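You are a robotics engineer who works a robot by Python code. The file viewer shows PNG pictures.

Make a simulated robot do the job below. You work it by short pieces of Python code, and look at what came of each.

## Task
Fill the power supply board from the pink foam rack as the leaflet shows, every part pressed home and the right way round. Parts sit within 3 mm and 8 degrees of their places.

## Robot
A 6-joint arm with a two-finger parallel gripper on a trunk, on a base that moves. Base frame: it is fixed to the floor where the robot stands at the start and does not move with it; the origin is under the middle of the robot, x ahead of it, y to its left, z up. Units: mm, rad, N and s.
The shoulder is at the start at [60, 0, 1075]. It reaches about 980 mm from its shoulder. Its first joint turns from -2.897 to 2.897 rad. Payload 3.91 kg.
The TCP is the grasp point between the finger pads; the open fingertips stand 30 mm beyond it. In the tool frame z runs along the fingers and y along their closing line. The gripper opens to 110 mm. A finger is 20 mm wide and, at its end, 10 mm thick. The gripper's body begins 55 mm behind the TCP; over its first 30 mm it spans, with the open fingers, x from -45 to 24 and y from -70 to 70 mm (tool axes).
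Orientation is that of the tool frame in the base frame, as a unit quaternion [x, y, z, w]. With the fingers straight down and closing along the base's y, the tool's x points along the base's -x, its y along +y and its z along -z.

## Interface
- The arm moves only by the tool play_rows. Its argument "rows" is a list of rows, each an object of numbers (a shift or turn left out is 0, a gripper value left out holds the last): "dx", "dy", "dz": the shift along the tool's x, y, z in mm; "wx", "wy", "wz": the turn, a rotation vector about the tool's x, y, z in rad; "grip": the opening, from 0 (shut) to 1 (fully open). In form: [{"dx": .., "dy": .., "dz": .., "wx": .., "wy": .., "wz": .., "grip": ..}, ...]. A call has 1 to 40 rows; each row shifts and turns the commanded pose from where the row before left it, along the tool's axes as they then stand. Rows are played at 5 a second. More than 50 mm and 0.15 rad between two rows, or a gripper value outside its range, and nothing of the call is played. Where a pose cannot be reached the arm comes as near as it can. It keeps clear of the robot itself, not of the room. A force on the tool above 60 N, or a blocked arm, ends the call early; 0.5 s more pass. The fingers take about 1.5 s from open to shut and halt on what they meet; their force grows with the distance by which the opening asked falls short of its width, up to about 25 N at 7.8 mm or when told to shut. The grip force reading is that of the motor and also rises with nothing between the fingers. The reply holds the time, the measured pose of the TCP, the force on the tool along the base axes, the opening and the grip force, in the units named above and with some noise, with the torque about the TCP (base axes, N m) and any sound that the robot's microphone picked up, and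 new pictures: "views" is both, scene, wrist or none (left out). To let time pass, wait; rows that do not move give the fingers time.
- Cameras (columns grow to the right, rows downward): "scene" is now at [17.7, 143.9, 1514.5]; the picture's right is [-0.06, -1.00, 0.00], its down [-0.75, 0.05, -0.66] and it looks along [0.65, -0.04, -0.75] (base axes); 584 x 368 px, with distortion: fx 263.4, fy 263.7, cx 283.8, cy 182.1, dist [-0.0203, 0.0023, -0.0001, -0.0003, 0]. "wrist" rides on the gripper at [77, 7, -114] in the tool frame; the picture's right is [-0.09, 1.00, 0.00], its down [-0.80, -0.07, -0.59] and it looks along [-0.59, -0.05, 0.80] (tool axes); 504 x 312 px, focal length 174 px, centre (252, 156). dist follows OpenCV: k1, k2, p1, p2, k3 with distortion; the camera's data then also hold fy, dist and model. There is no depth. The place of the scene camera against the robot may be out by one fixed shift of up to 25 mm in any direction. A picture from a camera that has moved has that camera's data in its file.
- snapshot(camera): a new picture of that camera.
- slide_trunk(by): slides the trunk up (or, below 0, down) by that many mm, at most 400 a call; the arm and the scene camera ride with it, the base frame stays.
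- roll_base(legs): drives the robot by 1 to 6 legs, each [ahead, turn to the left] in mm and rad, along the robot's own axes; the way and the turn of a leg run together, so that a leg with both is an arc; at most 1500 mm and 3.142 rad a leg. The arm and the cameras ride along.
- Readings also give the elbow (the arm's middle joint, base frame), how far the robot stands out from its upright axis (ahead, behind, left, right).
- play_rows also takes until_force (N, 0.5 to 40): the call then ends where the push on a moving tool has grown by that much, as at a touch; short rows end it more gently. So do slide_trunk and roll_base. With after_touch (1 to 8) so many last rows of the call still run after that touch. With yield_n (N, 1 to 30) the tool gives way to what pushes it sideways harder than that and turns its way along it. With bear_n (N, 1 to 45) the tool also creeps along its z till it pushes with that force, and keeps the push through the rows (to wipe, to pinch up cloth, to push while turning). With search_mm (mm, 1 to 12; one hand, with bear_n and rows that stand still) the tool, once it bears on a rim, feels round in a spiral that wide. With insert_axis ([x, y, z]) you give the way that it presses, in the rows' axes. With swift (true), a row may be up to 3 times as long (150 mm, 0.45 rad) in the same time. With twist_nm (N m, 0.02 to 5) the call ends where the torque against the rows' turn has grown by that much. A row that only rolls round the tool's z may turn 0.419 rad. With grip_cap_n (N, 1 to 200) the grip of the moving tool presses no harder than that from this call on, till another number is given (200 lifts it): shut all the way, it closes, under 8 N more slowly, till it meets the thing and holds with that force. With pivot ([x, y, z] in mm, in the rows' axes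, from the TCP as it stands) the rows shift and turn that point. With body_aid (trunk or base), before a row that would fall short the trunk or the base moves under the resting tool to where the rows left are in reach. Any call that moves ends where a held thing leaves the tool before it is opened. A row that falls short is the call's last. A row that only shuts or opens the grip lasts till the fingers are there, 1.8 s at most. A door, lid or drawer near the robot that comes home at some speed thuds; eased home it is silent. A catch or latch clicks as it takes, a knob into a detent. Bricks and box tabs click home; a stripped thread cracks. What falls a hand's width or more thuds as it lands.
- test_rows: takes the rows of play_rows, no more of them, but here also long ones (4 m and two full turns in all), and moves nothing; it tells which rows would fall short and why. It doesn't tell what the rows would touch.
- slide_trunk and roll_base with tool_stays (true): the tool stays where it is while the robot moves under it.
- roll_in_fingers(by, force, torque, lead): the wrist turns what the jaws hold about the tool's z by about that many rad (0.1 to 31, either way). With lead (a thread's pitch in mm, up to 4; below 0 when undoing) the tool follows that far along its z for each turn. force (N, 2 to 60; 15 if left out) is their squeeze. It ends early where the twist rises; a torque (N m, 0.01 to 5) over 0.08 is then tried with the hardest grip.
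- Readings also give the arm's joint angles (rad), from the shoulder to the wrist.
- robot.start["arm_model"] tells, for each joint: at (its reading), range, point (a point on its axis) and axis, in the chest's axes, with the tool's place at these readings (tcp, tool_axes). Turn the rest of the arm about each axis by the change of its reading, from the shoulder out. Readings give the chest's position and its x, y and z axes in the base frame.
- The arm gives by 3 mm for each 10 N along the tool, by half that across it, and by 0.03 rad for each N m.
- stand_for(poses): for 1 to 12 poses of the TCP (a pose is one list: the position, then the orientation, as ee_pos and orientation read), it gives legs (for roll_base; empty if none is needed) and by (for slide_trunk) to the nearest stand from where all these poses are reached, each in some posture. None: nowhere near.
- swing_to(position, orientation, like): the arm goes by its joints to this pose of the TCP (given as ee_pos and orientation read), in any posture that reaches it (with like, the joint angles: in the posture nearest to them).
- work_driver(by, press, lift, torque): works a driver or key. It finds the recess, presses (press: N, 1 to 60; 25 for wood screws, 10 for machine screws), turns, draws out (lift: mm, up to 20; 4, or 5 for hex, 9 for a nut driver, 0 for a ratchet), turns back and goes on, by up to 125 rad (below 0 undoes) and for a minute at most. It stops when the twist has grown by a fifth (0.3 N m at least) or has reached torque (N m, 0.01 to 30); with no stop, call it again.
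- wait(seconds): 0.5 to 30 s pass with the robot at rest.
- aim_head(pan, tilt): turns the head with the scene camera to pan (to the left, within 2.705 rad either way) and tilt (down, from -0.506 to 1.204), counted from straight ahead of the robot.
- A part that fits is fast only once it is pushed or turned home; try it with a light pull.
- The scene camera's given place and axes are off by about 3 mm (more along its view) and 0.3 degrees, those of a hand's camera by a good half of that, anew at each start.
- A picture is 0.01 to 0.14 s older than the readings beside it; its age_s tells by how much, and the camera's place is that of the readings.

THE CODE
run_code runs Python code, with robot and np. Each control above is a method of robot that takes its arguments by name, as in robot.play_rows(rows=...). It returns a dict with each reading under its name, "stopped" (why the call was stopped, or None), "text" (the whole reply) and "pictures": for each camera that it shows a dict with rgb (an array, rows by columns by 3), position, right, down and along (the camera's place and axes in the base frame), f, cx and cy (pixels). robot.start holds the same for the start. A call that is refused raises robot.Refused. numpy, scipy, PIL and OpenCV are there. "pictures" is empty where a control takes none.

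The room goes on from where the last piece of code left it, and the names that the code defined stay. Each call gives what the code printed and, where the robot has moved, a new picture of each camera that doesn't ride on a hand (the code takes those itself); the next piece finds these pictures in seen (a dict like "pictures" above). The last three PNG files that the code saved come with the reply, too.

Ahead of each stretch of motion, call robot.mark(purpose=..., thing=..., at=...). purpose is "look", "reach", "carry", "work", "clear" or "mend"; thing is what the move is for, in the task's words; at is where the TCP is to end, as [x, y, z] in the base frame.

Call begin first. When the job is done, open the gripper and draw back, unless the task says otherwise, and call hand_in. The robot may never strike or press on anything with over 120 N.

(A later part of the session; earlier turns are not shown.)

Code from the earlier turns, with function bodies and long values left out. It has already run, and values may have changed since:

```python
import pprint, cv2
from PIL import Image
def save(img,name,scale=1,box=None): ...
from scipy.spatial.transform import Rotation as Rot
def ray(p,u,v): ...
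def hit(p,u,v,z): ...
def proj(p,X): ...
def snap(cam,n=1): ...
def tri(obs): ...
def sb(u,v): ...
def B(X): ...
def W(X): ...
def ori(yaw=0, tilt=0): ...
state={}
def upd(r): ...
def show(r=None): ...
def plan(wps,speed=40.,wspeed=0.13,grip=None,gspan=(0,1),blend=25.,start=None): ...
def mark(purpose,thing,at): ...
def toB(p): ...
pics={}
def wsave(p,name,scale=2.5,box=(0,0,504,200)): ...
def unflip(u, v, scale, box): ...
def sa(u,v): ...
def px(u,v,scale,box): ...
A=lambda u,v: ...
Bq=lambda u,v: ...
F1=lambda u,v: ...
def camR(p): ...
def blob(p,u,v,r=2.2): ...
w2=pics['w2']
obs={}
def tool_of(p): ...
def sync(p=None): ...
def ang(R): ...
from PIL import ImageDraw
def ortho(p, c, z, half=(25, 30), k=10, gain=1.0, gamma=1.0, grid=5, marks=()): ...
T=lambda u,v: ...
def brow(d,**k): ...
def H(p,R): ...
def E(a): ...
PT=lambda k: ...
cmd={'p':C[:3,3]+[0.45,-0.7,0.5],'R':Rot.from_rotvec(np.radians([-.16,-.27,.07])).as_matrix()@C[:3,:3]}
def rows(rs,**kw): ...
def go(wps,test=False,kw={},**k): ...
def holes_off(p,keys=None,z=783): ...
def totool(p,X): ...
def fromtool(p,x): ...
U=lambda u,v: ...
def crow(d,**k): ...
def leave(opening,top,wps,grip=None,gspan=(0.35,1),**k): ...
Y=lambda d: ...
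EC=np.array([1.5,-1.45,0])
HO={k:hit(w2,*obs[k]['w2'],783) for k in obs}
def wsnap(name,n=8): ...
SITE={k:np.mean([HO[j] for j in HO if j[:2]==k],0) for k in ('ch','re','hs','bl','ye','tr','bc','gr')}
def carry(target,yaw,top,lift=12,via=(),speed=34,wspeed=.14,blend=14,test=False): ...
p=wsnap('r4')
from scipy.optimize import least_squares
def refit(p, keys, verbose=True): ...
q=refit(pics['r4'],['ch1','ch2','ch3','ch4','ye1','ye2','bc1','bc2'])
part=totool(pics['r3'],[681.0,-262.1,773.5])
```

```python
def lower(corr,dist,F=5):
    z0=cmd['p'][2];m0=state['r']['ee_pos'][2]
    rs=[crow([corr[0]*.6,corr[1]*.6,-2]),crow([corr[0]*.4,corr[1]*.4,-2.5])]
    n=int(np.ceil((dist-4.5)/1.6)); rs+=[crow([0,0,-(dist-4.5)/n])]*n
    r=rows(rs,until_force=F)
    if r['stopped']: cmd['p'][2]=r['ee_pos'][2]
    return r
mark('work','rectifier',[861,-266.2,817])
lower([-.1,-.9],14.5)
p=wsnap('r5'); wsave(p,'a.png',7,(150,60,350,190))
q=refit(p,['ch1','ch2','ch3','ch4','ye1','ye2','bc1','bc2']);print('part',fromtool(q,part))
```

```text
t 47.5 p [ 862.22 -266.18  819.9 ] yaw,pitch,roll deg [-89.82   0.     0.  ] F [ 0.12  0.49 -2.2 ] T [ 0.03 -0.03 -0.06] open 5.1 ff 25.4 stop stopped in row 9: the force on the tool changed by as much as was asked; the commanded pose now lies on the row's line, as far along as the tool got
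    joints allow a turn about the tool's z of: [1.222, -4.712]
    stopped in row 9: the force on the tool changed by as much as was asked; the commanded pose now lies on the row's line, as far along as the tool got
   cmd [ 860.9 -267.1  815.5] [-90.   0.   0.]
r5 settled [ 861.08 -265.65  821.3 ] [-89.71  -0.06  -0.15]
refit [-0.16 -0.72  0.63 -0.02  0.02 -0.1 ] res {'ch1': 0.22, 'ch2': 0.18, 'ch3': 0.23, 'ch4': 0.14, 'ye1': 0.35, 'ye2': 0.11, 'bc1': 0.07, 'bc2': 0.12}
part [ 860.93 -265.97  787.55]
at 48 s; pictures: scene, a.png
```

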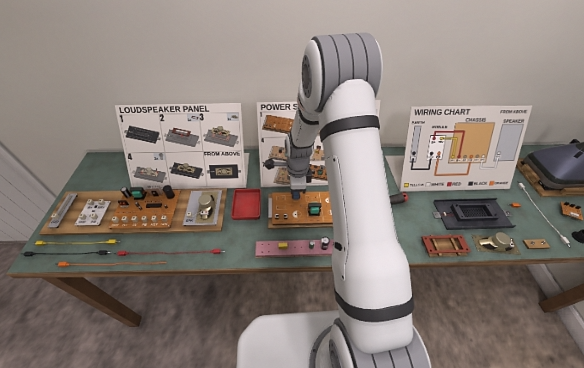

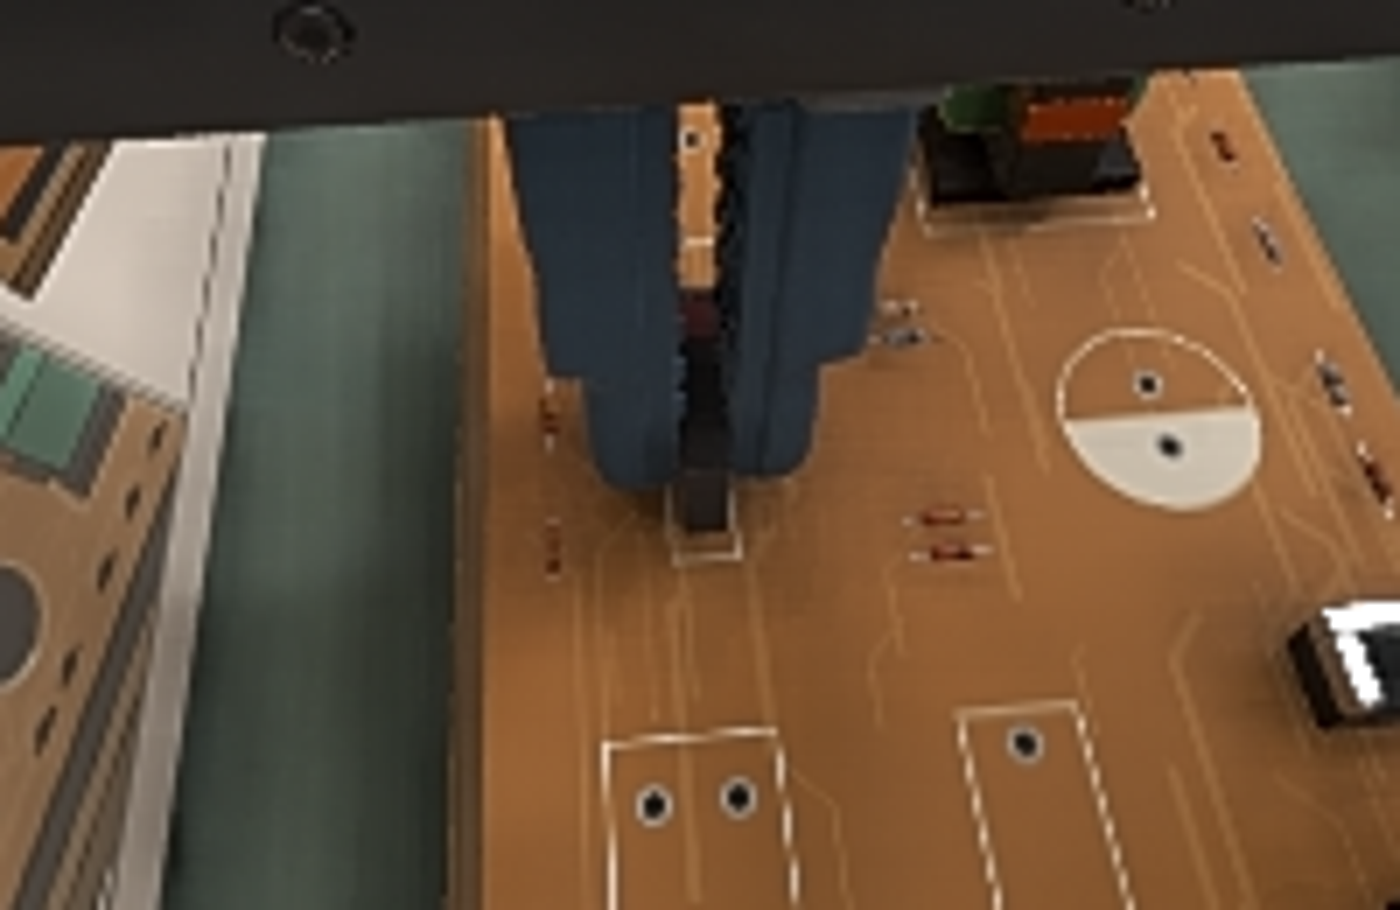

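```python
def press(F=18,n=8,corr=(0,0),**kw):
    r=rows([crow([corr[0],corr[1],0])]+[dict(dz=0.)]*(n-1),bear_n=F,**kw)
    cmd['p'][2]=r['ee_pos'][2]-r['contact_force'][2]/2.55
    return r
press(18)
p=wsnap('r6'); wsave(p,'a.png',7,(150,60,350,190))
q=refit(p,['ch1','ch2','ch3','ch4','ye1','ye2','bc1','bc2']);print('part',fromtool(q,part))
```

```text
t 49.4 p [ 861.2  -265.73  816.9 ] yaw,pitch,roll deg [-89.82  -0.04   0.32] F [ 1.08 -1.08 20.2 ] T [ 0.02  0.01 -0.06] open 5.1 ff 25.4 stop None
    mean force: [0.55, -0.26, 13.66]
    joints allow a turn about the tool's z of: [1.222, -4.712]
    heard: snap
   cmd [ 860.9 -267.1  819.9] [-90.   0.   0.]
r6 settled [ 861.22 -266.65  816.98] [-89.79   0.     0.16]
refit [-0.52  0.27  0.57 -0.    0.03 -0.05] res {'ch1': 0.09, 'ch2': 0.1, 'ch3': 0.25, 'ch4': 0.1, 'ye1': 0.3, 'ye2': 0.1, 'bc1': 0.11, 'bc2': 0.06}
part [ 860.89 -265.93  783.17]
at 49 s; pictures: scene, a.png
```

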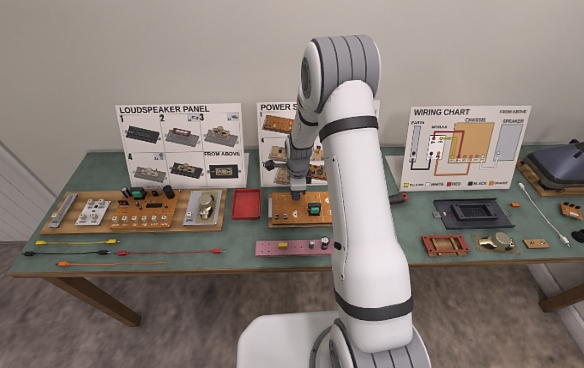

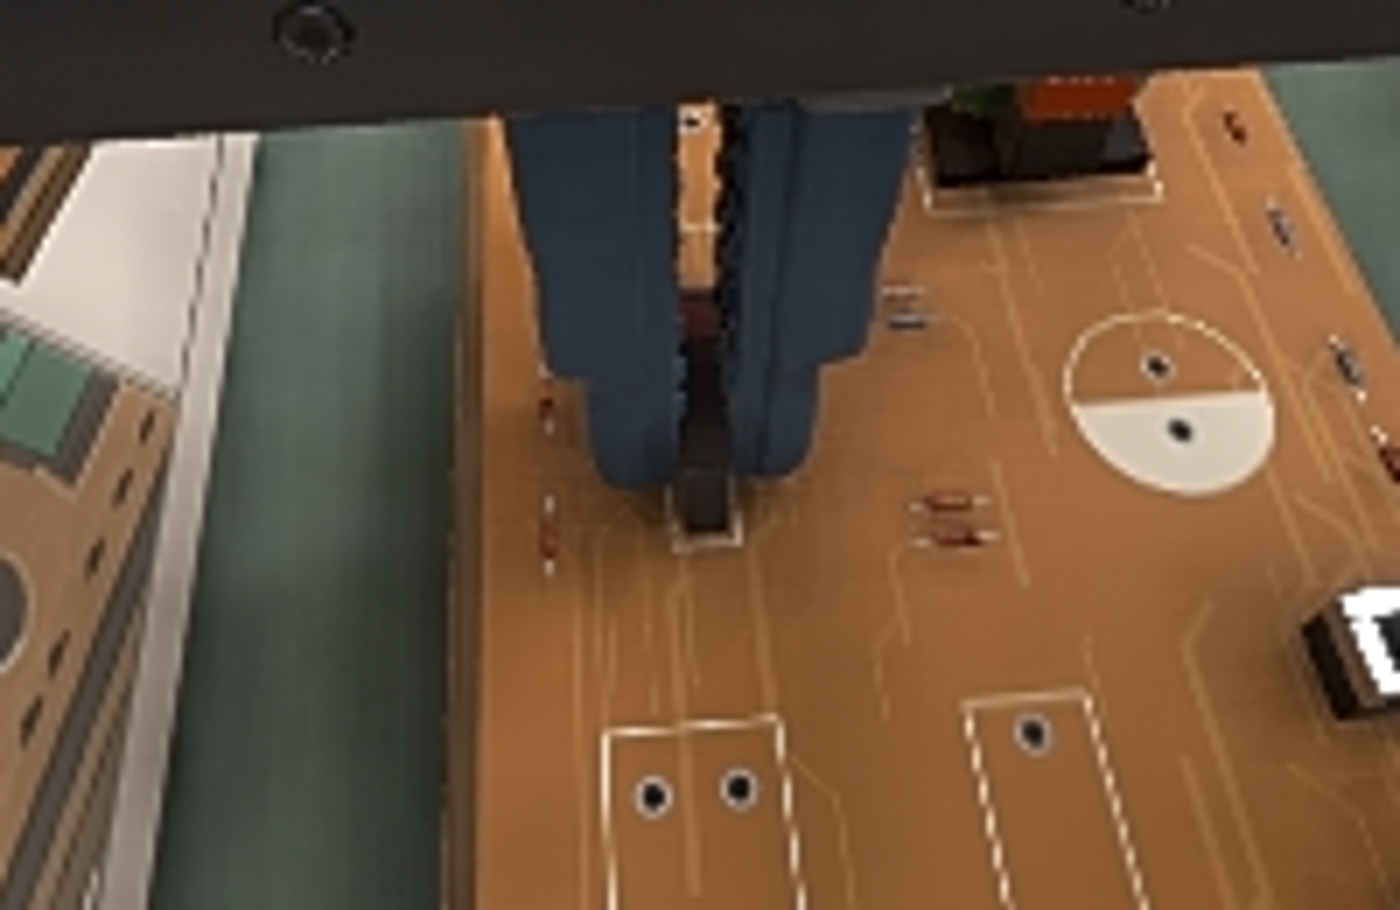

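```python
def pull(F=2.5):
    d=(state['r']['contact_force'][2]+F)/2.55
    z0=state['r']['ee_pos'][2]
    r=rows([crow([0,0,d*.45]),crow([0,0,d*.35]),crow([0,0,d*.2]),dict(dz=0.),dict(dz=0.)])
    print('rise',r['ee_pos'][2]-z0); return r
r=pull()
if r['contact_force'][2]<-1 and r['ee_pos'][2]<818.3:
    mark('clear','rectifier',[861,-266,868])
    rows([dict(grip=0.16)])
    mark('reach','heat sink',[686.2,-473,828])
    p_=cmd['p']
    go([([p_[0],p_[1],872],Y(-90)),([686.2,-473,868],Y(-90)),([686.2,-473,850],Y(-90))],grip=0.27,gspan=(0.3,1),blend=14,speed=36)
    p=wsnap('h1'); wsave(p,'a.png',7,(150,30,350,160))
    save(ortho(p,(684,-478),809.5,half=(22,42),k=14,gamma=.7),'b.png')
```

```text
t 50.5 p [ 861.3  -265.75  817.  ] yaw,pitch,roll deg [-89.82   0.05   0.25] F [ 2.6  -0.31 -1.8 ] T [ 0.04 -0.09 -0.03] open 5.1 ff 25.0 stop None
    mean force: [3.15, 0.35, -2.04]
    joints allow a turn about the tool's z of: [1.222, -4.712]
   cmd [ 860.9  -267.1   817.88] [-90.   0.   0.]
rise 0.10000000000002274
t 51.3 p [ 860.91 -266.48  819.5 ] yaw,pitch,roll deg [-89.82   0.05   0.25] F [0.87 0.62 0.9 ] T [ 0.02 -0.   -0.01] open 18.2 ff 0.0 stop None
    mean force: [1.05, 0.1, -0.76]
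    joints allow a turn about the tool's z of: [1.222, -4.712]
   cmd [ 860.9  -267.1   817.88] [-90.   0.   0.]
t 54.2 p [ 685.2  -471.71  851.4 ] yaw,pitch,roll deg [-89.82   0.02  -0.16] F [-0.22  0.36 -0.2 ] T [ 0.02 -0.04  0.01] open 30.0 ff 0.1 stop None
    joints allow a turn about the tool's z of: [1.745, -4.189]
   cmd [ 686.2 -473.   850. ] [-90.   0.   0.]
h1 settled [ 685.77 -471.6   852.08] [-89.77  -0.03  -0.28]
at 54 s; pictures: scene, a.png, b.png
```

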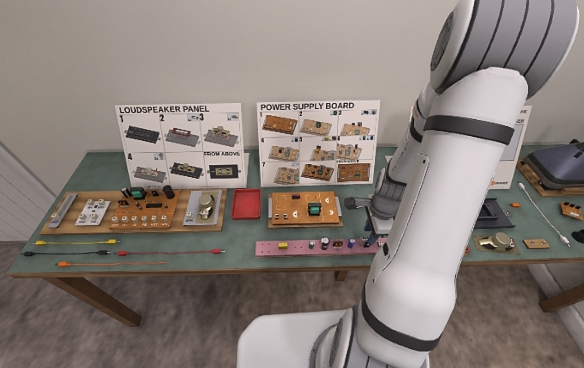

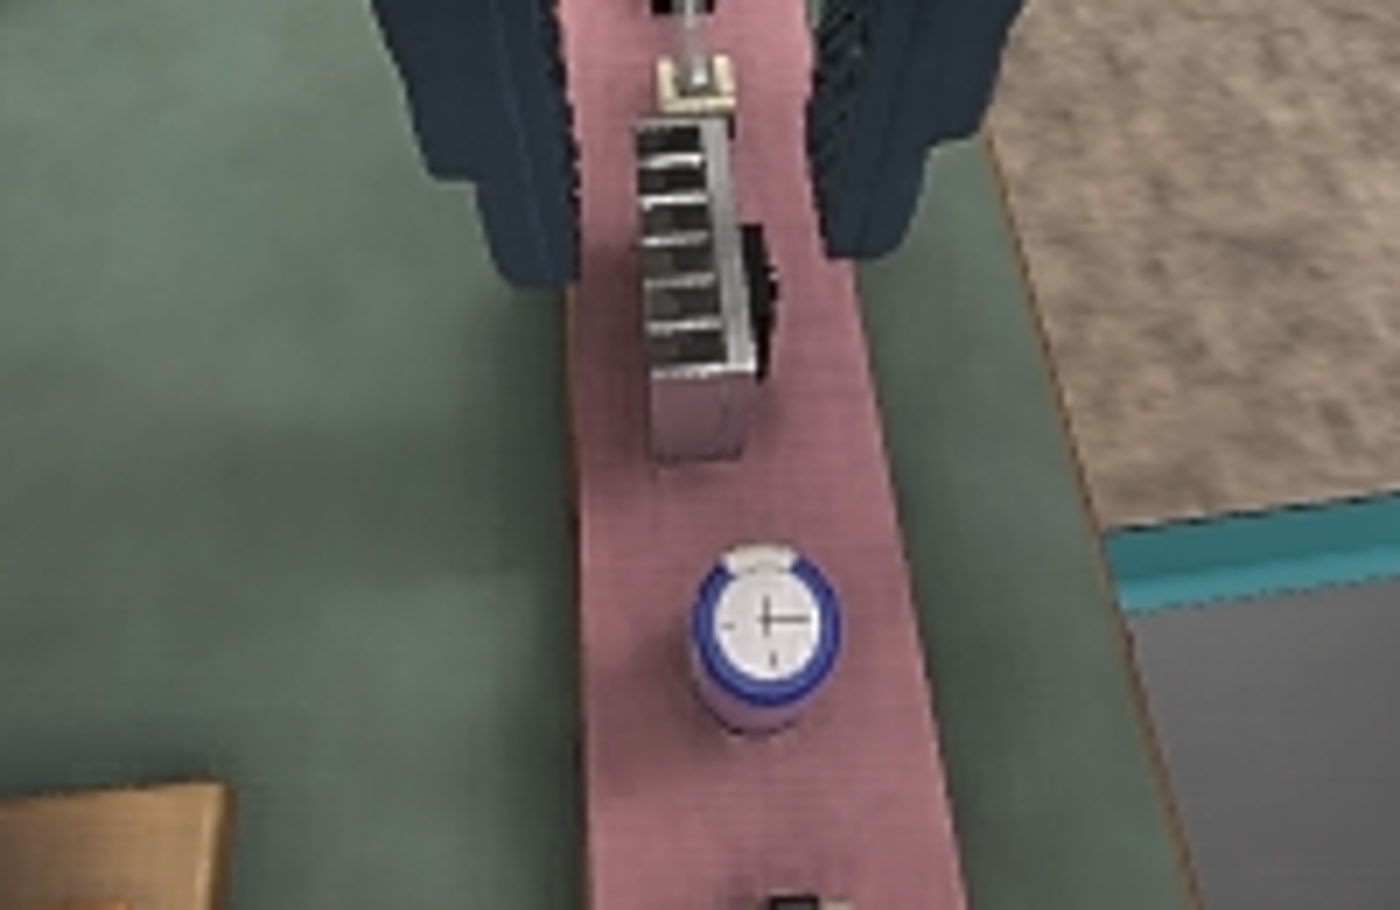

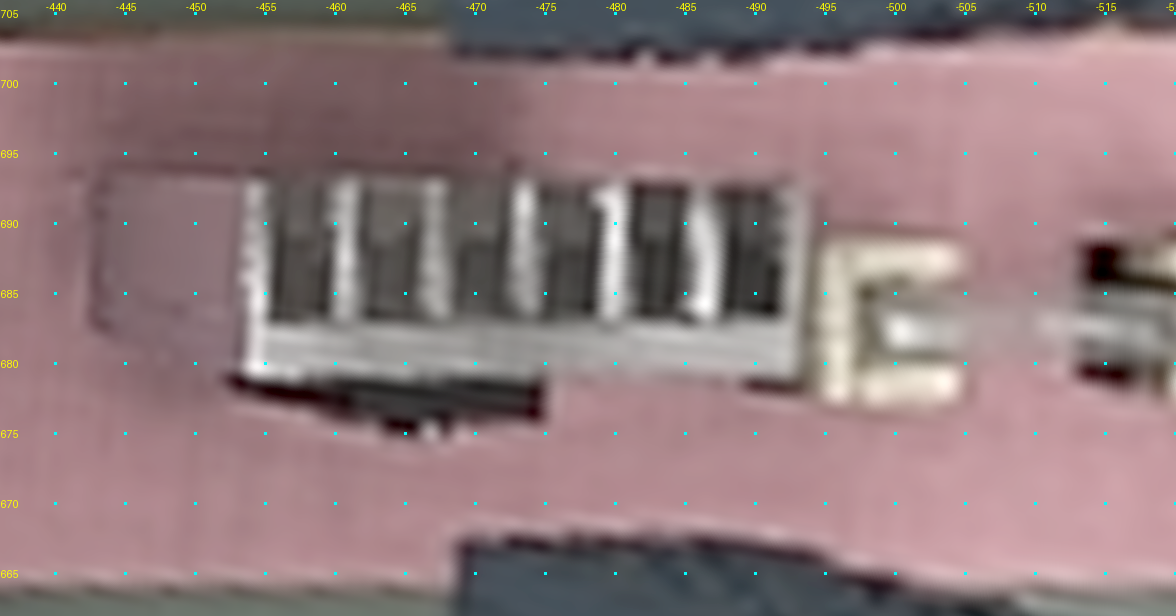

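```python
go([([686.5,-474.2,840],Y(-90)),([686.5,-474.2,828.8],Y(-90))],speed=12,blend=5,grip=0.22)
p=wsnap('h2')
save(ortho(p,(684,-478),809.5,half=(22,42),k=14,gamma=.7),'a.png')
if abs(state['p'][0]-686.2)<1.5 and 828<state['p'][2]<832.5:
    rows([dict(grip=0.0)])
    p=wsnap('h3'); save(ortho(p,(684,-478),809.5,half=(22,42),k=14,gamma=.7),'b.png'); wsave(p,'c.png',7,(150,60,350,190))
```

```text
t 55.2 p [ 688.09 -474.25  829.2 ] yaw,pitch,roll deg [-89.82   0.02  -0.16] F [0.38 0.73 0.4 ] T [-0.   -0.01  0.03] open 24.0 ff 0.0 stop None
    joints allow a turn about the tool's z of: [1.745, -4.189]
   cmd [ 686.5 -474.2  828.8] [-90.   0.   0.]
h2 settled [ 687.38 -475.1   829.62] [-89.68   0.02  -0.38]
t 56.2 p [ 687.79 -473.77  828.7 ] yaw,pitch,roll deg [-89.82   0.02  -0.16] F [ 0.05 -0.63 -0.3 ] T [-0.01  0.   -0.01] open 13.1 ff 24.9 stop None
    mean force: [0.11, -0.08, 0.18]
    joints allow a turn about the tool's z of: [1.745, -4.189]
   cmd [ 686.5 -474.2  828.8] [-90.   0.   0.]
h3 settled [ 685.78 -474.2   828.62] [-89.74   0.02  -0.33]
at 56 s; pictures: scene, a.png, b.png, c.png
```

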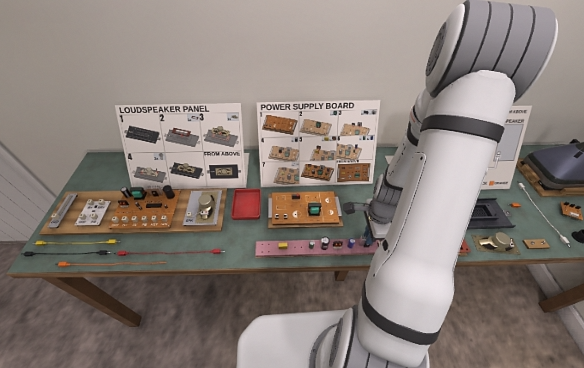

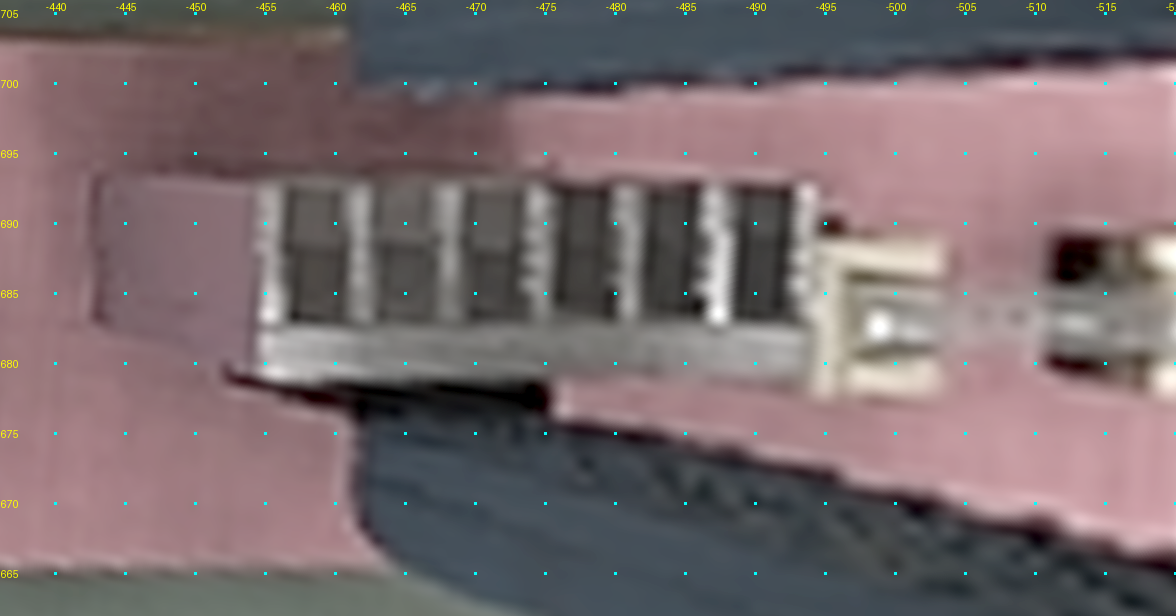

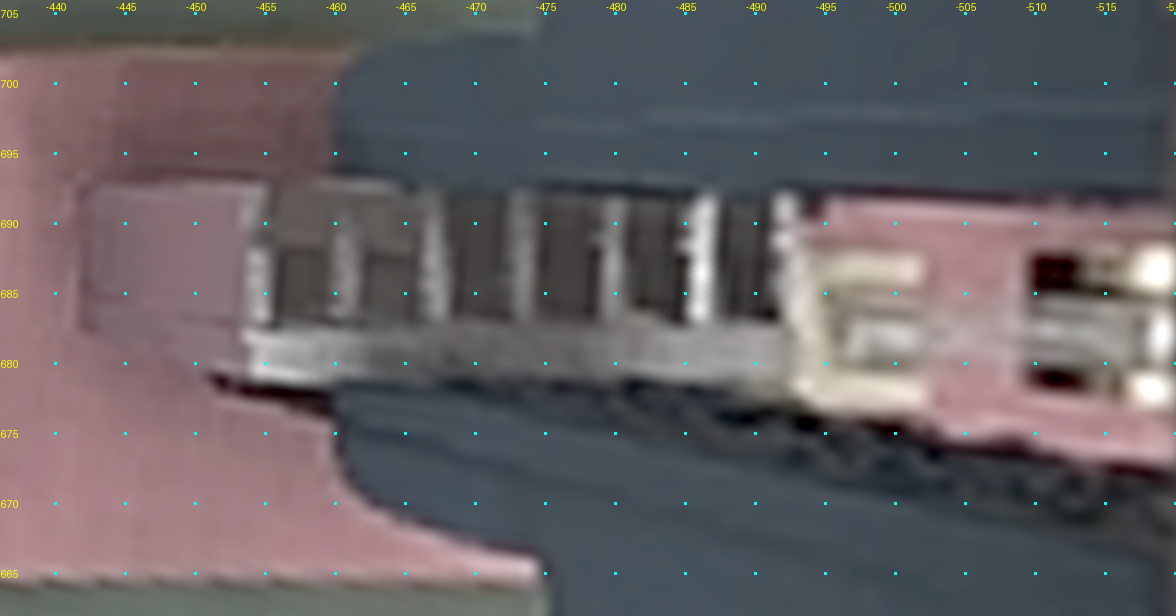

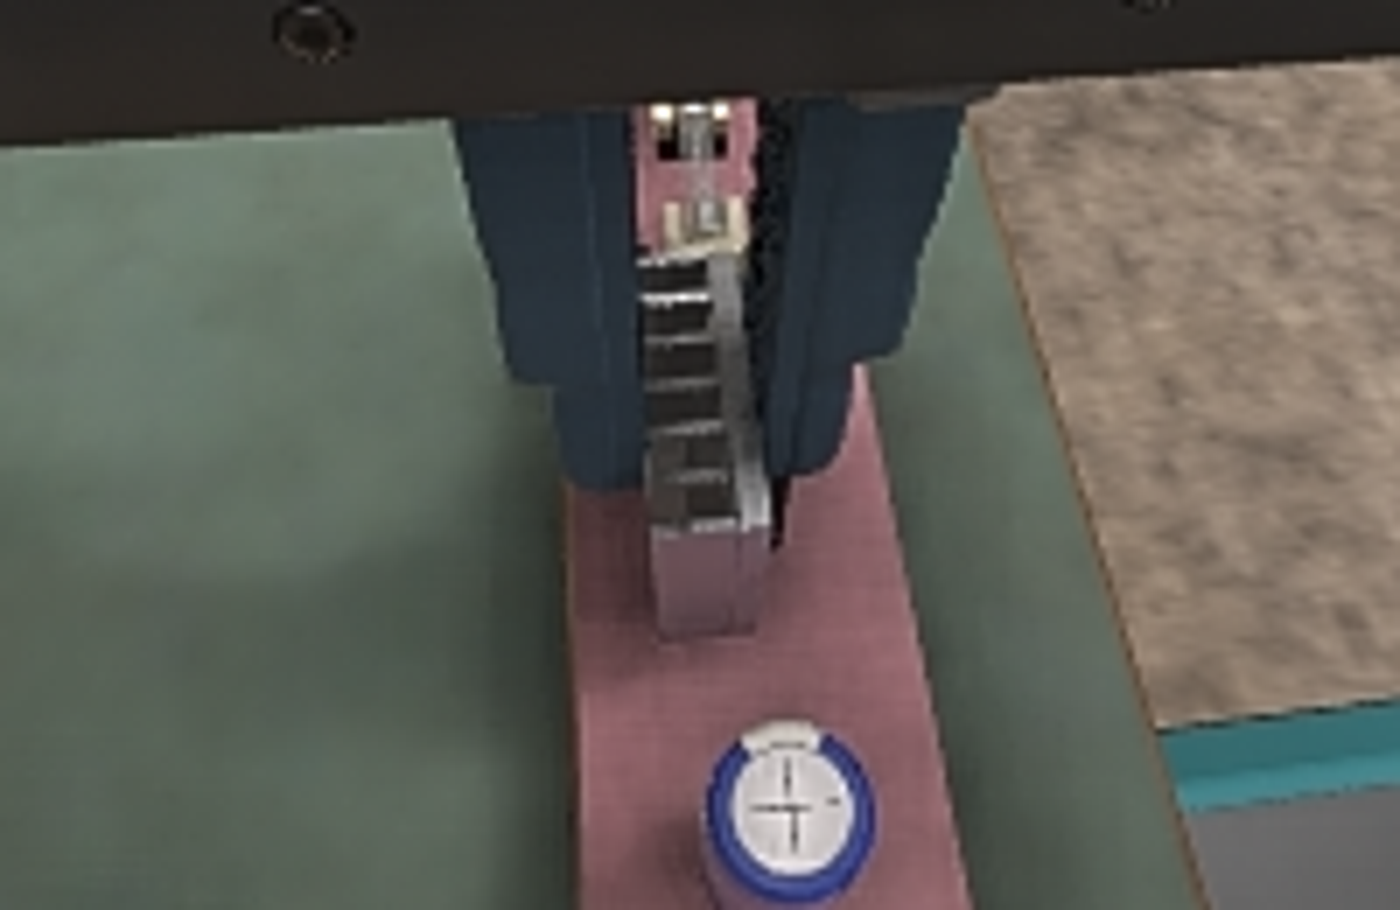

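```python
l2=pics['l2'];LB=lambda u,v:unflip(u,v,7,(60,0,260,130))
w2c=lambda u,v:hit(w2,*unflip(u,v,6,(130,0,380,150)),783)
print('hs outline',[w2c(*x) for x in [(838,213),(1043,193),(1075,324),(859,347)]])
bl_,br_=w2c(265,195),w2c(1288,108)
print('board back',bl_,br_)
fl=hit(pics['w1'],*Bq(1008,168),783);fr=hit(pics['w1'],*Bq(377,222),783);print('front',fl,fr)
src=np.float32([LB(224,184),LB(960,118),LB(1240,645),LB(328,757)])
k=6
dst=np.float32([[(-170-X[1])*k,(900-X[0])*k] for X in (bl_,br_,fr,fl)])
im=cv2.warpPerspective(l2['rgb'],cv2.getPerspectiveTransform(src,dst),(240*k,140*k),flags=cv2.INTER_CUBIC)
I=Image.fromarray(im);d=ImageDraw.Draw(I)
for X in HO.values():
    x,y=(-170-X[1])*k,(900-X[0])*k; d.ellipse([x-3,y-3,x+3,y+3],fill=(0,255,255))
for a in range(770,900,10): d.text((0,(900-a)*k-5),'- %d'%a,fill=(255,255,0))
I.save('a.png')
save(ortho(w2,(830,-290),783,half=(70,120),k=6,grid=10),'b.png')
```

```text
hs outline [array([ 874.24, -301.46,  783.  ]), array([ 874.8 , -344.36,  783.  ]), array([ 847.85, -343.79,  783.  ]), array([ 847.27, -301.89,  783.  ])]
board back [ 888.7  -183.99  783.  ] [ 889.56 -402.68  783.  ]
front [ 760.7  -185.77  783.  ] [ 761.28 -400.77  783.  ]
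at 56 s; pictures: a.png, b.png
```

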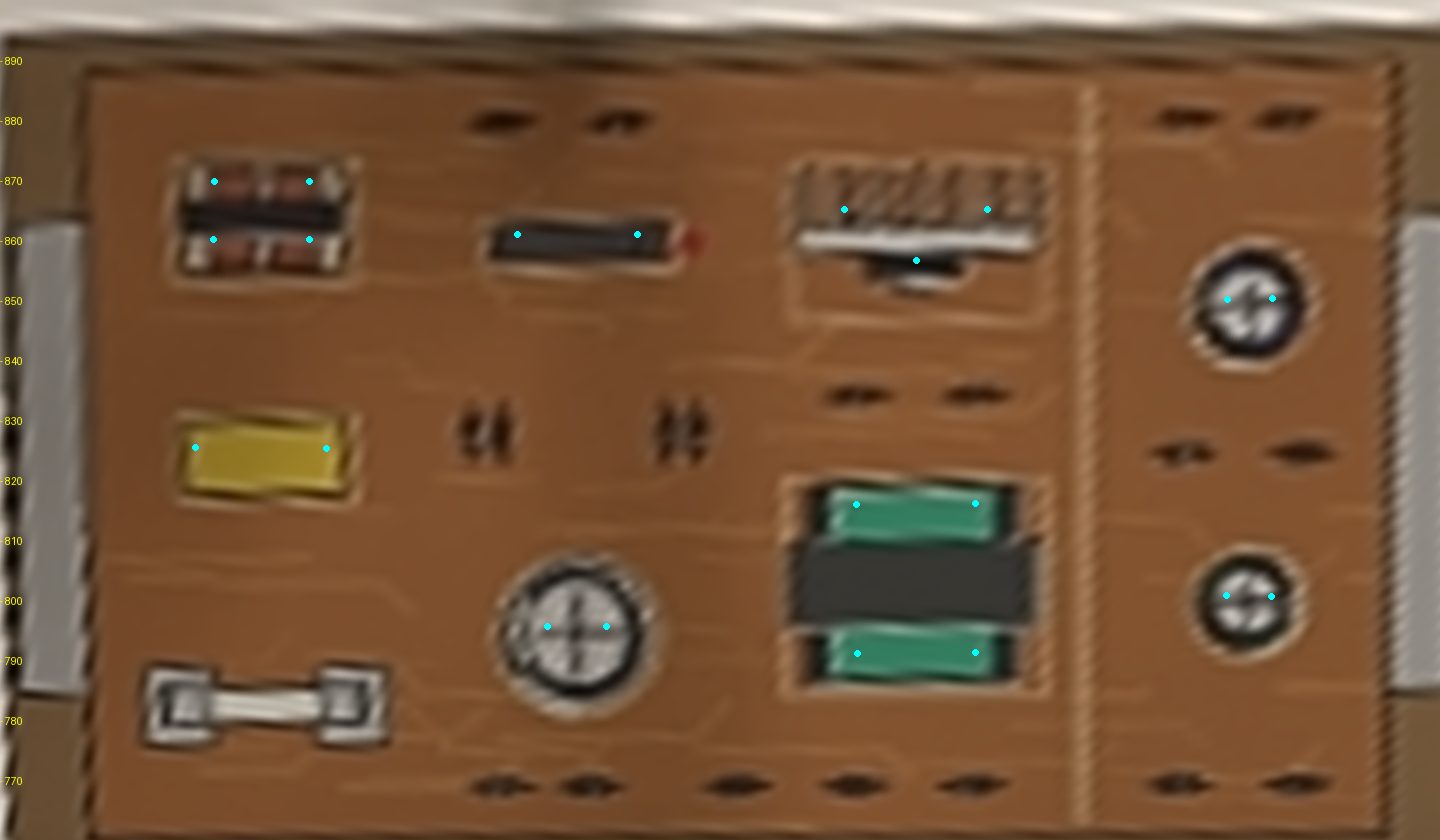

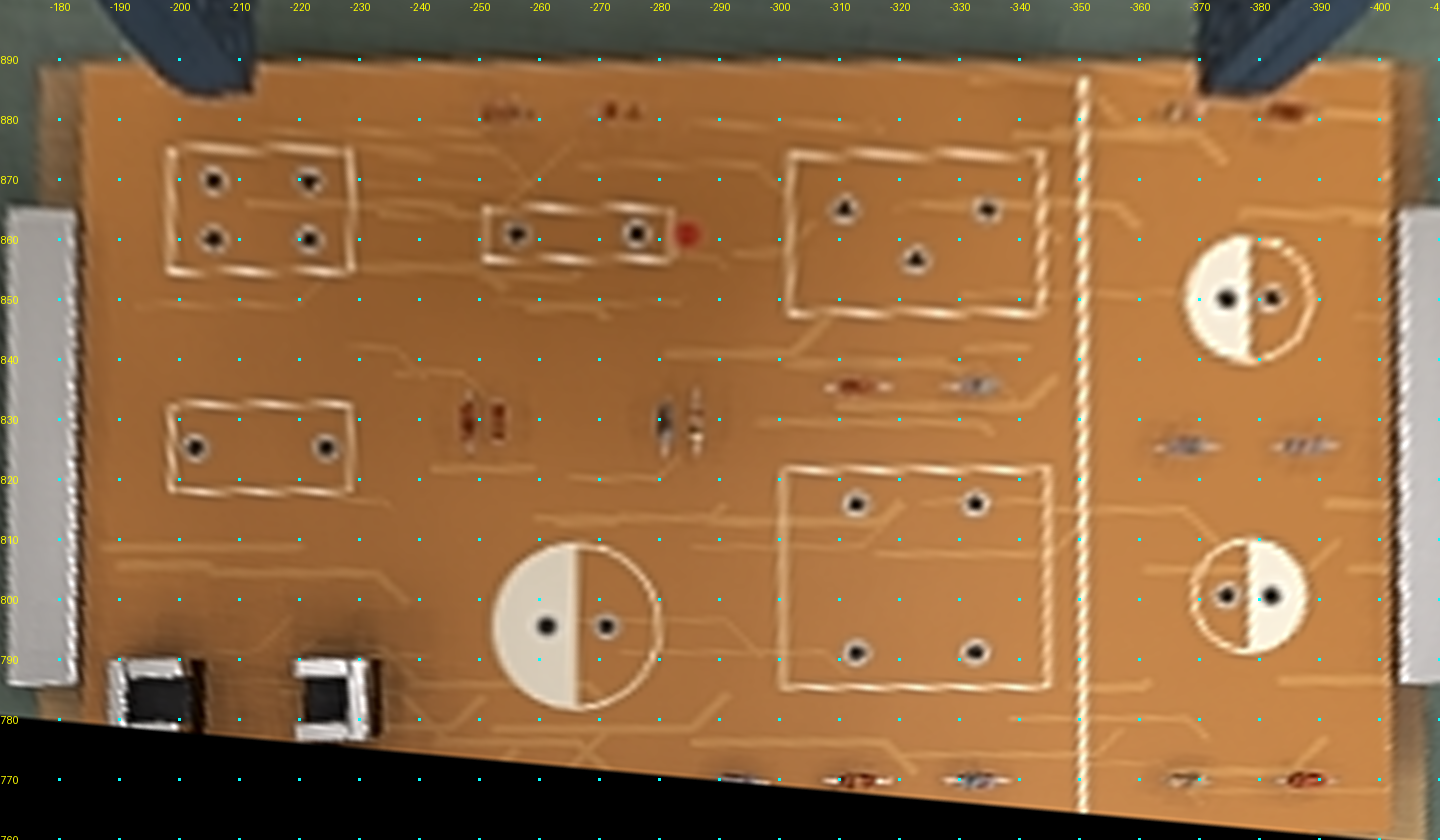

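```python
part=totool(pics['h3'],[680.7,-473.2,773.5]); print(part)
site=np.array([860.95,-322.72,783])
tg=site-Y(-90)@part; print(tg)
mark('carry','heat sink',tg)
carry(tg+[0,0,13],-90,897)
p=wsnap('h4'); wsave(p,'a.png',7,(150,40,350,170))
KE=['ch1','ch2','ch3','ch4','ye1','ye2','bc1','bc2']
q=refit(p,KE);print('part',fromtool(q,part),'site',site)
```

```text
[ 1.01 -4.75 55.15]
[ 865.7  -323.73  838.15]
t 59.7 p [ 867.6  -321.86  849.1 ] yaw,pitch,roll deg [-89.82   0.04  -0.32] F [ 0.36  0.22 -0.2 ] T [-0.01  0.   -0.02] open 13.0 ff 25.0 stop None
    joints allow a turn about the tool's z of: [1.396, -4.538]
   cmd [ 865.7  -323.73  851.15] [-90.   0.   0.]
h4 settled [ 866.95 -323.02  849.95] [-89.74  -0.08  -0.3 ]
refit [-1.23  1.38  0.09  0.02  0.03 -0.01] res {'bc1': 0.06, 'bc2': 0.08}
part [ 860.65 -320.71  794.92] site [ 860.95 -322.72  783.  ]
at 60 s; pictures: scene, a.png
```

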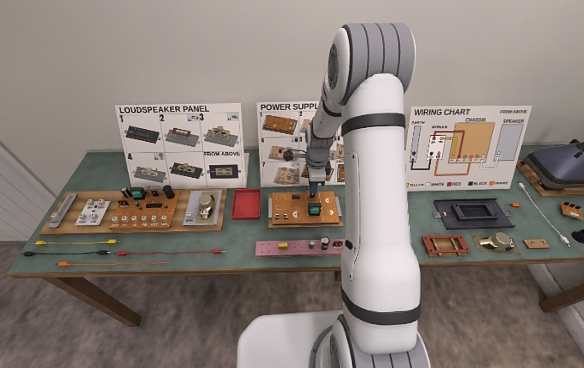

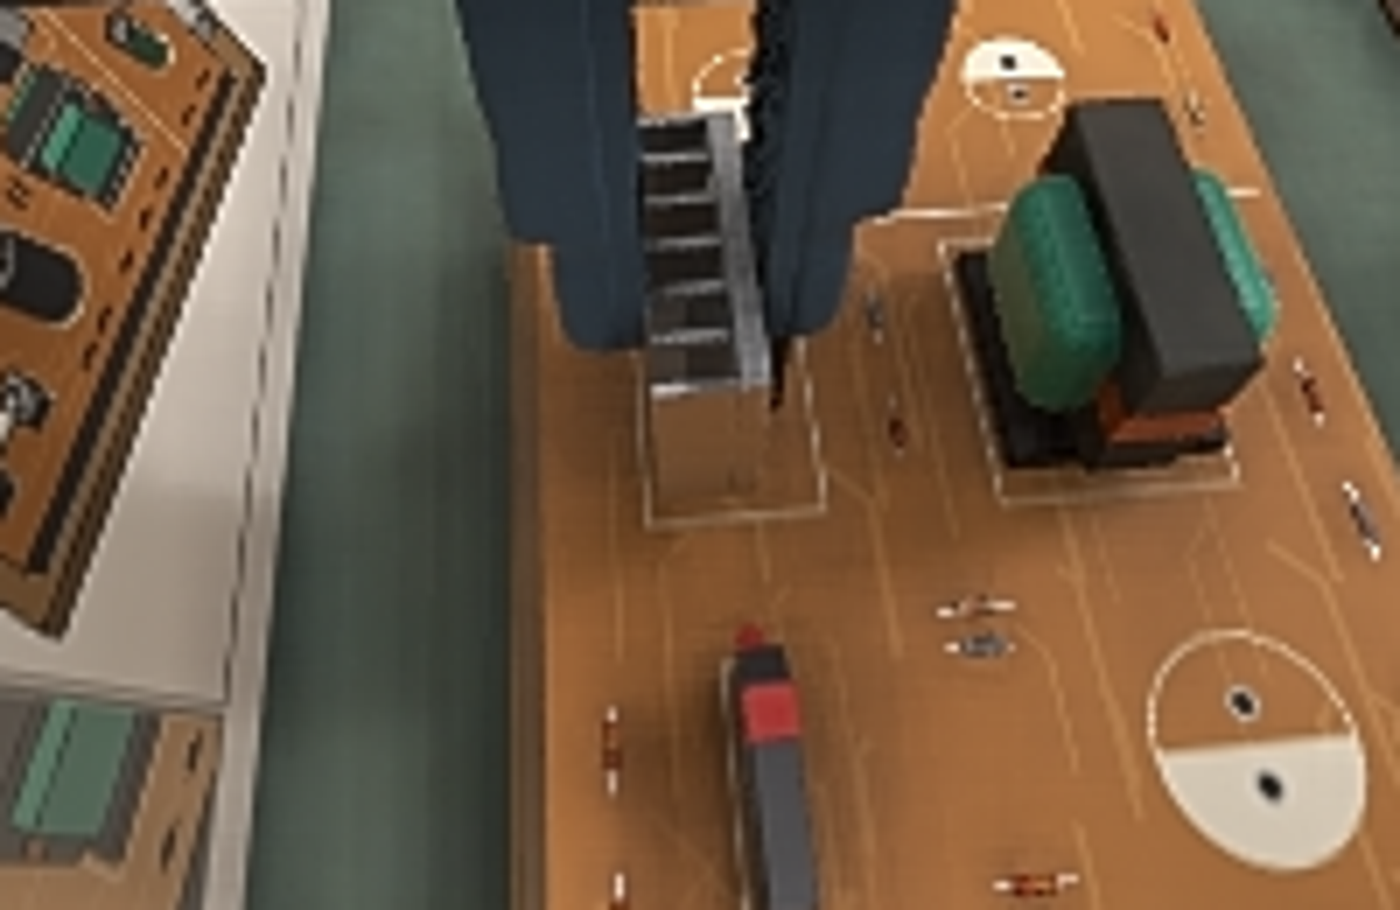

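```python
KE=['bc1','bc2','gr1','gr2']
q=refit(p,KE);e=site-fromtool(q,part);print(e)
mark('work','heat sink',tg)
lower(e[:2],-e[2]+1.5)
p=wsnap('h5'); wsave(p,'a.png',7,(150,40,350,170))
q=refit(p,KE);print('part',fromtool(q,part),'site',site)
```

```text
refit [-0.91  1.51  0.55  0.01  0.05  0.05] res {'bc1': 0.04, 'bc2': 0.12, 'gr1': 0.25, 'gr2': 0.84}
[  0.    -2.13 -12.38]
t 61.5 p [ 867.2  -324.85  842.5 ] yaw,pitch,roll deg [-89.98   0.36  -0.28] F [ 0.   -0.41 -0.7 ] T [ 0.05 -0.02 -0.02] open 13.1 ff 24.7 stop stopped in row 7: the force on the tool changed by as much as was asked; the commanded pose now lies on the row's line, as far along as the tool got
    joints allow a turn about the tool's z of: [1.396, -4.538]
    stopped in row 7: the force on the tool changed by as much as was asked; the commanded pose now lies on the row's line, as far along as the tool got
   cmd [ 865.7  -325.86  837.27] [-90.   0.   0.]
h5 settled [ 866.33 -325.67  844.34] [-89.92   0.36  -0.23]
refit [-0.52  0.99  0.13  0.03  0.02  0.02] res {'bc1': 0.04, 'bc2': 0.08, 'gr1': 0.09, 'gr2': 0.07}
part [ 860.82 -323.3   789.35] site [ 860.95 -322.72  783.  ]
at 61 s; pictures: scene, a.png
```

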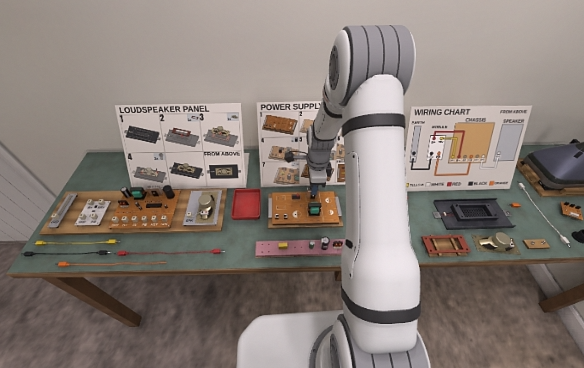

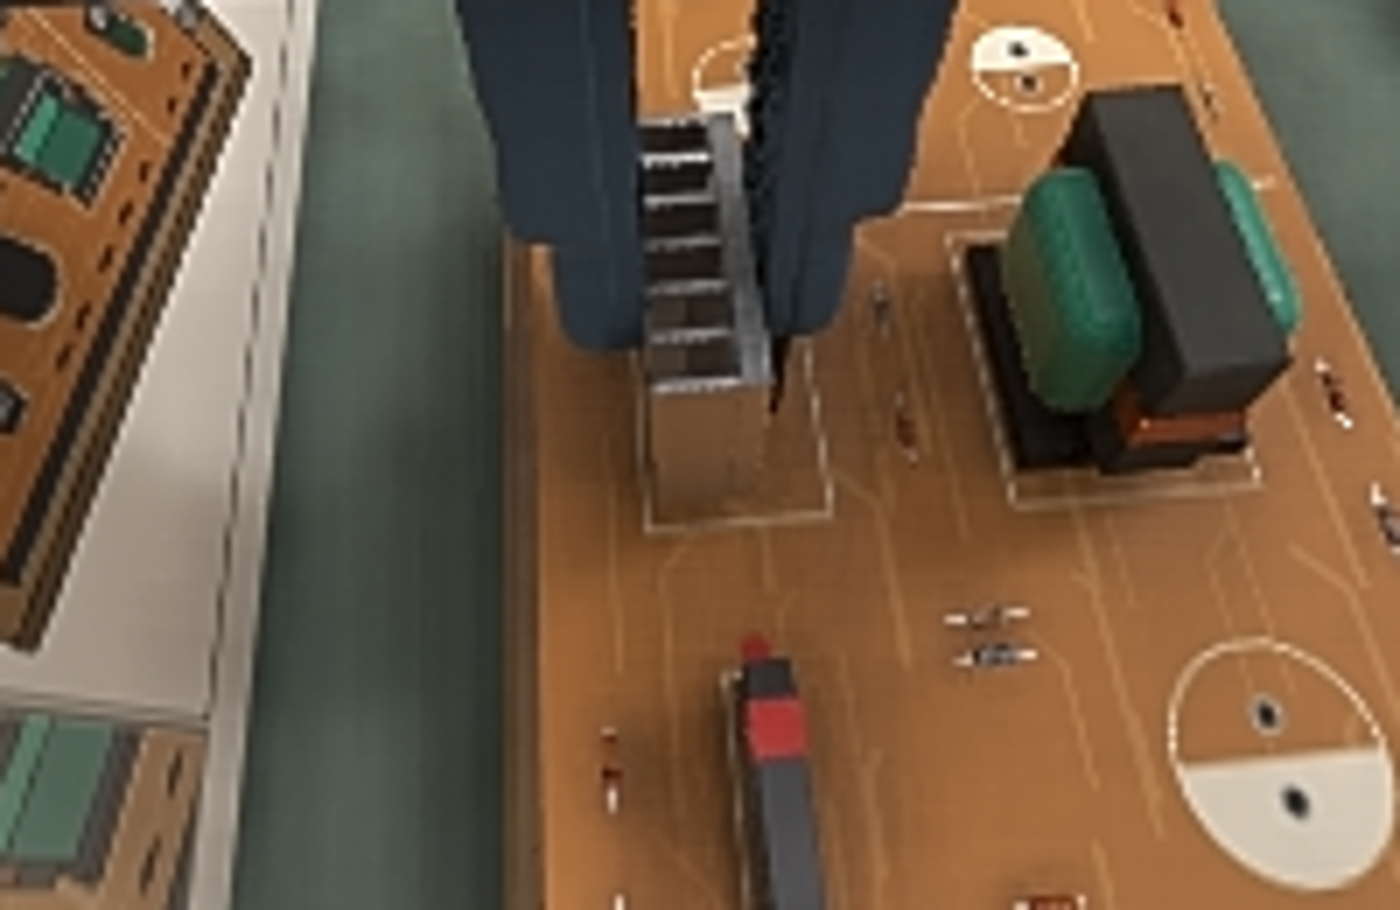

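```python
cmd['p'][2]=843
press(18,corr=(0,0.5))
p=wsnap('h6'); wsave(p,'a.png',7,(150,40,350,170))
q=refit(p,KE);print('part',fromtool(q,part),'site',site)
```

```text
t 63.4 p [ 867.37 -322.83  838.8 ] yaw,pitch,roll deg [-89.98  -0.37  -0.29] F [-2.84  3.15 16.2 ] T [-0.02  0.09 -0.02] open 13.1 ff 24.8 stop None
    mean force: [-2.06, 0.57, 14.45]
    joints allow a turn about the tool's z of: [1.396, -4.538]
    heard: snap
   cmd [ 865.7  -325.36  843.  ] [-90.   0.   0.]
h6 settled [ 866.48 -323.41  840.26] [-89.89  -0.39  -0.26]
refit [ 0.24  0.08 -0.09  0.   -0.01  0.01] res {'bc1': 0.05, 'bc2': 0.07, 'gr1': 0.71, 'gr2': 0.38}
part [ 861.73 -322.7   785.04] site [ 860.95 -322.72  783.  ]
at 63 s; pictures: scene, a.png
```

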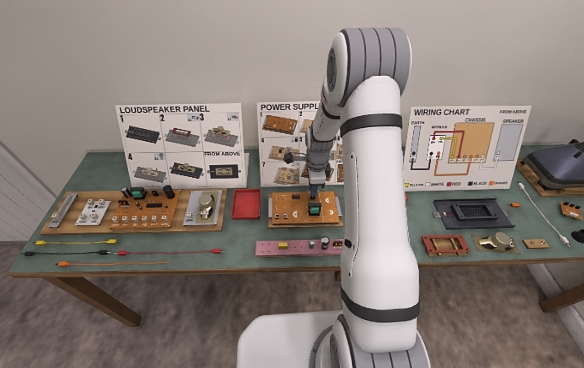

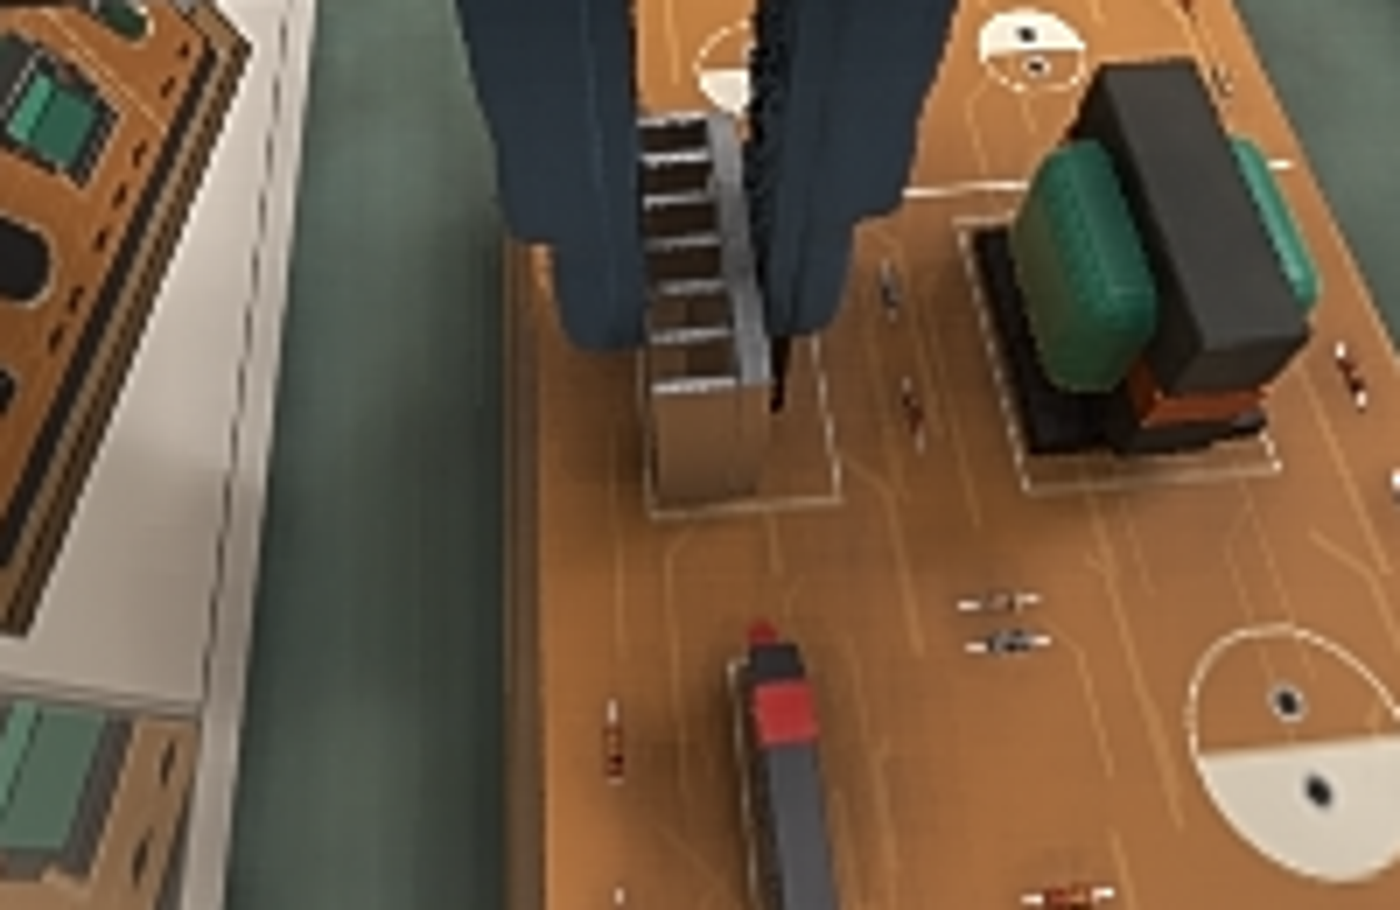

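```python
z_=state['r']['ee_pos'][2]
r=pull(3)
if r['contact_force'][2]<-1 and r['ee_pos'][2]<z_+1.3:
    mark('clear','heat sink',[866,-324,872])
    rows([dict(grip=0.22)])
    mark('reach','big black capacitor',[681.1,-342.5,820])
    p_=cmd['p']
    go([([p_[0],p_[1],874],Y(-90)),([681.1,-342.5,870],Y(-90)),([681.1,-342.5,852],Y(-90))],grip=0.33,gspan=(0.3,1),blend=12,speed=36)
    p=wsnap('b1'); wsave(p,'a.png',7,(150,30,350,160))
    save(ortho(p,(681,-335),812.5,half=(22,42),k=14),'b.png')
```

```text
t 64.5 p [ 867.44 -322.95  838.8 ] yaw,pitch,roll deg [-89.98  -0.21  -0.27] F [-1.3   1.03 -0.3 ] T [ 0.01 -0.    0.  ] open 13.0 ff 25.1 stop None
    mean force: [-0.67, -0.02, 0.08]
    joints allow a turn about the tool's z of: [1.396, -4.538]
   cmd [ 865.7  -325.36  839.98] [-90.   0.   0.]
rise 0.0
at 65 s; pictures: scene
```

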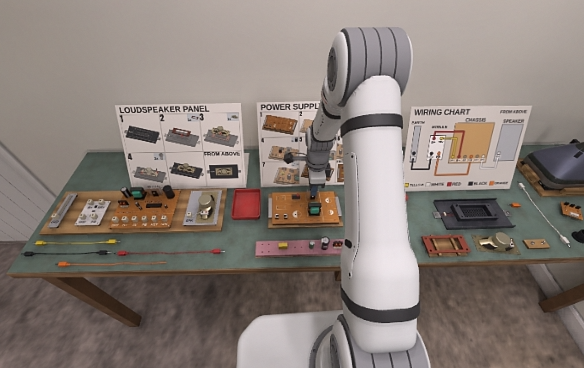

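```python
r=rows([crow([0,0,1.6]),dict(dz=0.),dict(dz=0.)])
print(r.keys())
if r['contact_force'][2]<-1.5 and r['ee_pos'][2]<z_+1.3:
    cmd['p'][2]=r['ee_pos'][2]+1.5
    mark('clear','heat sink',[866,-324,872])
    rows([dict(grip=0.22)])
    mark('reach','big black capacitor',[681.1,-342.5,820])
    p_=cmd['p']
    go([([p_[0],p_[1],874],Y(-90)),([681.1,-342.5,870],Y(-90)),([681.1,-342.5,852],Y(-90))],grip=0.33,gspan=(0.3,1),blend=12,speed=36)
    p=wsnap('b1'); wsave(p,'a.png',7,(150,30,350,160))
    save(ortho(p,(681,-335),812.5,half=(22,42),k=14),'b.png')
```

```text
t 65.2 p [ 867.25 -322.91  838.9 ] yaw,pitch,roll deg [-89.98  -0.16  -0.02] F [ 1.75 -0.01 -5.  ] T [ 0.01 -0.06  0.01] open 13.0 ff 24.9 stop None
    mean force: [1.99, 0.47, -4.85]
    joints allow a turn about the tool's z of: [1.396, -4.538]
   cmd [ 865.7  -325.36  841.58] [-90.   0.   0.]
dict_keys(['stopped', 'text', 'time', 'ee_pos', 'orientation', 'contact_force', 'mean force', 'ft_torque', 'opening', 'finger_force', 'joint angles', 'elbow', "joints allow a turn about the tool's z of", 'trunk travel left (down, up)', 'robot x, y, heading', 'stands out', 'chest position', 'chest axes', 'head pan, tilt', 'pictures'])
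t 66.2 p [ 866.89 -323.54  839.6 ] yaw,pitch,roll deg [-89.98  -0.16  -0.02] F [-0.39  0.09  0.5 ] T [ 0.02 -0.03  0.  ] open 24.0 ff 0.1 stop None
    mean force: [-0.06, -0.1, -1.08]
    joints allow a turn about the tool's z of: [1.396, -4.538]
   cmd [ 865.7  -325.36  840.4 ] [-90.   0.   0.]
t 68.5 p [ 682.22 -342.87  852.9 ] yaw,pitch,roll deg [-89.98  -0.14  -0.18] F [ 0.36  0.63 -0.3 ] T [-0.01 -0.02  0.02] open 35.7 ff 0.0 stop None
    joints allow a turn about the tool's z of: [1.396, -4.538]
   cmd [ 681.1 -342.5  852. ] [-90.   0.   0.]
b1 settled [ 681.36 -342.23  853.22] [-89.9   -0.14  -0.22]
at 68 s; pictures: scene, a.png, b.png
```

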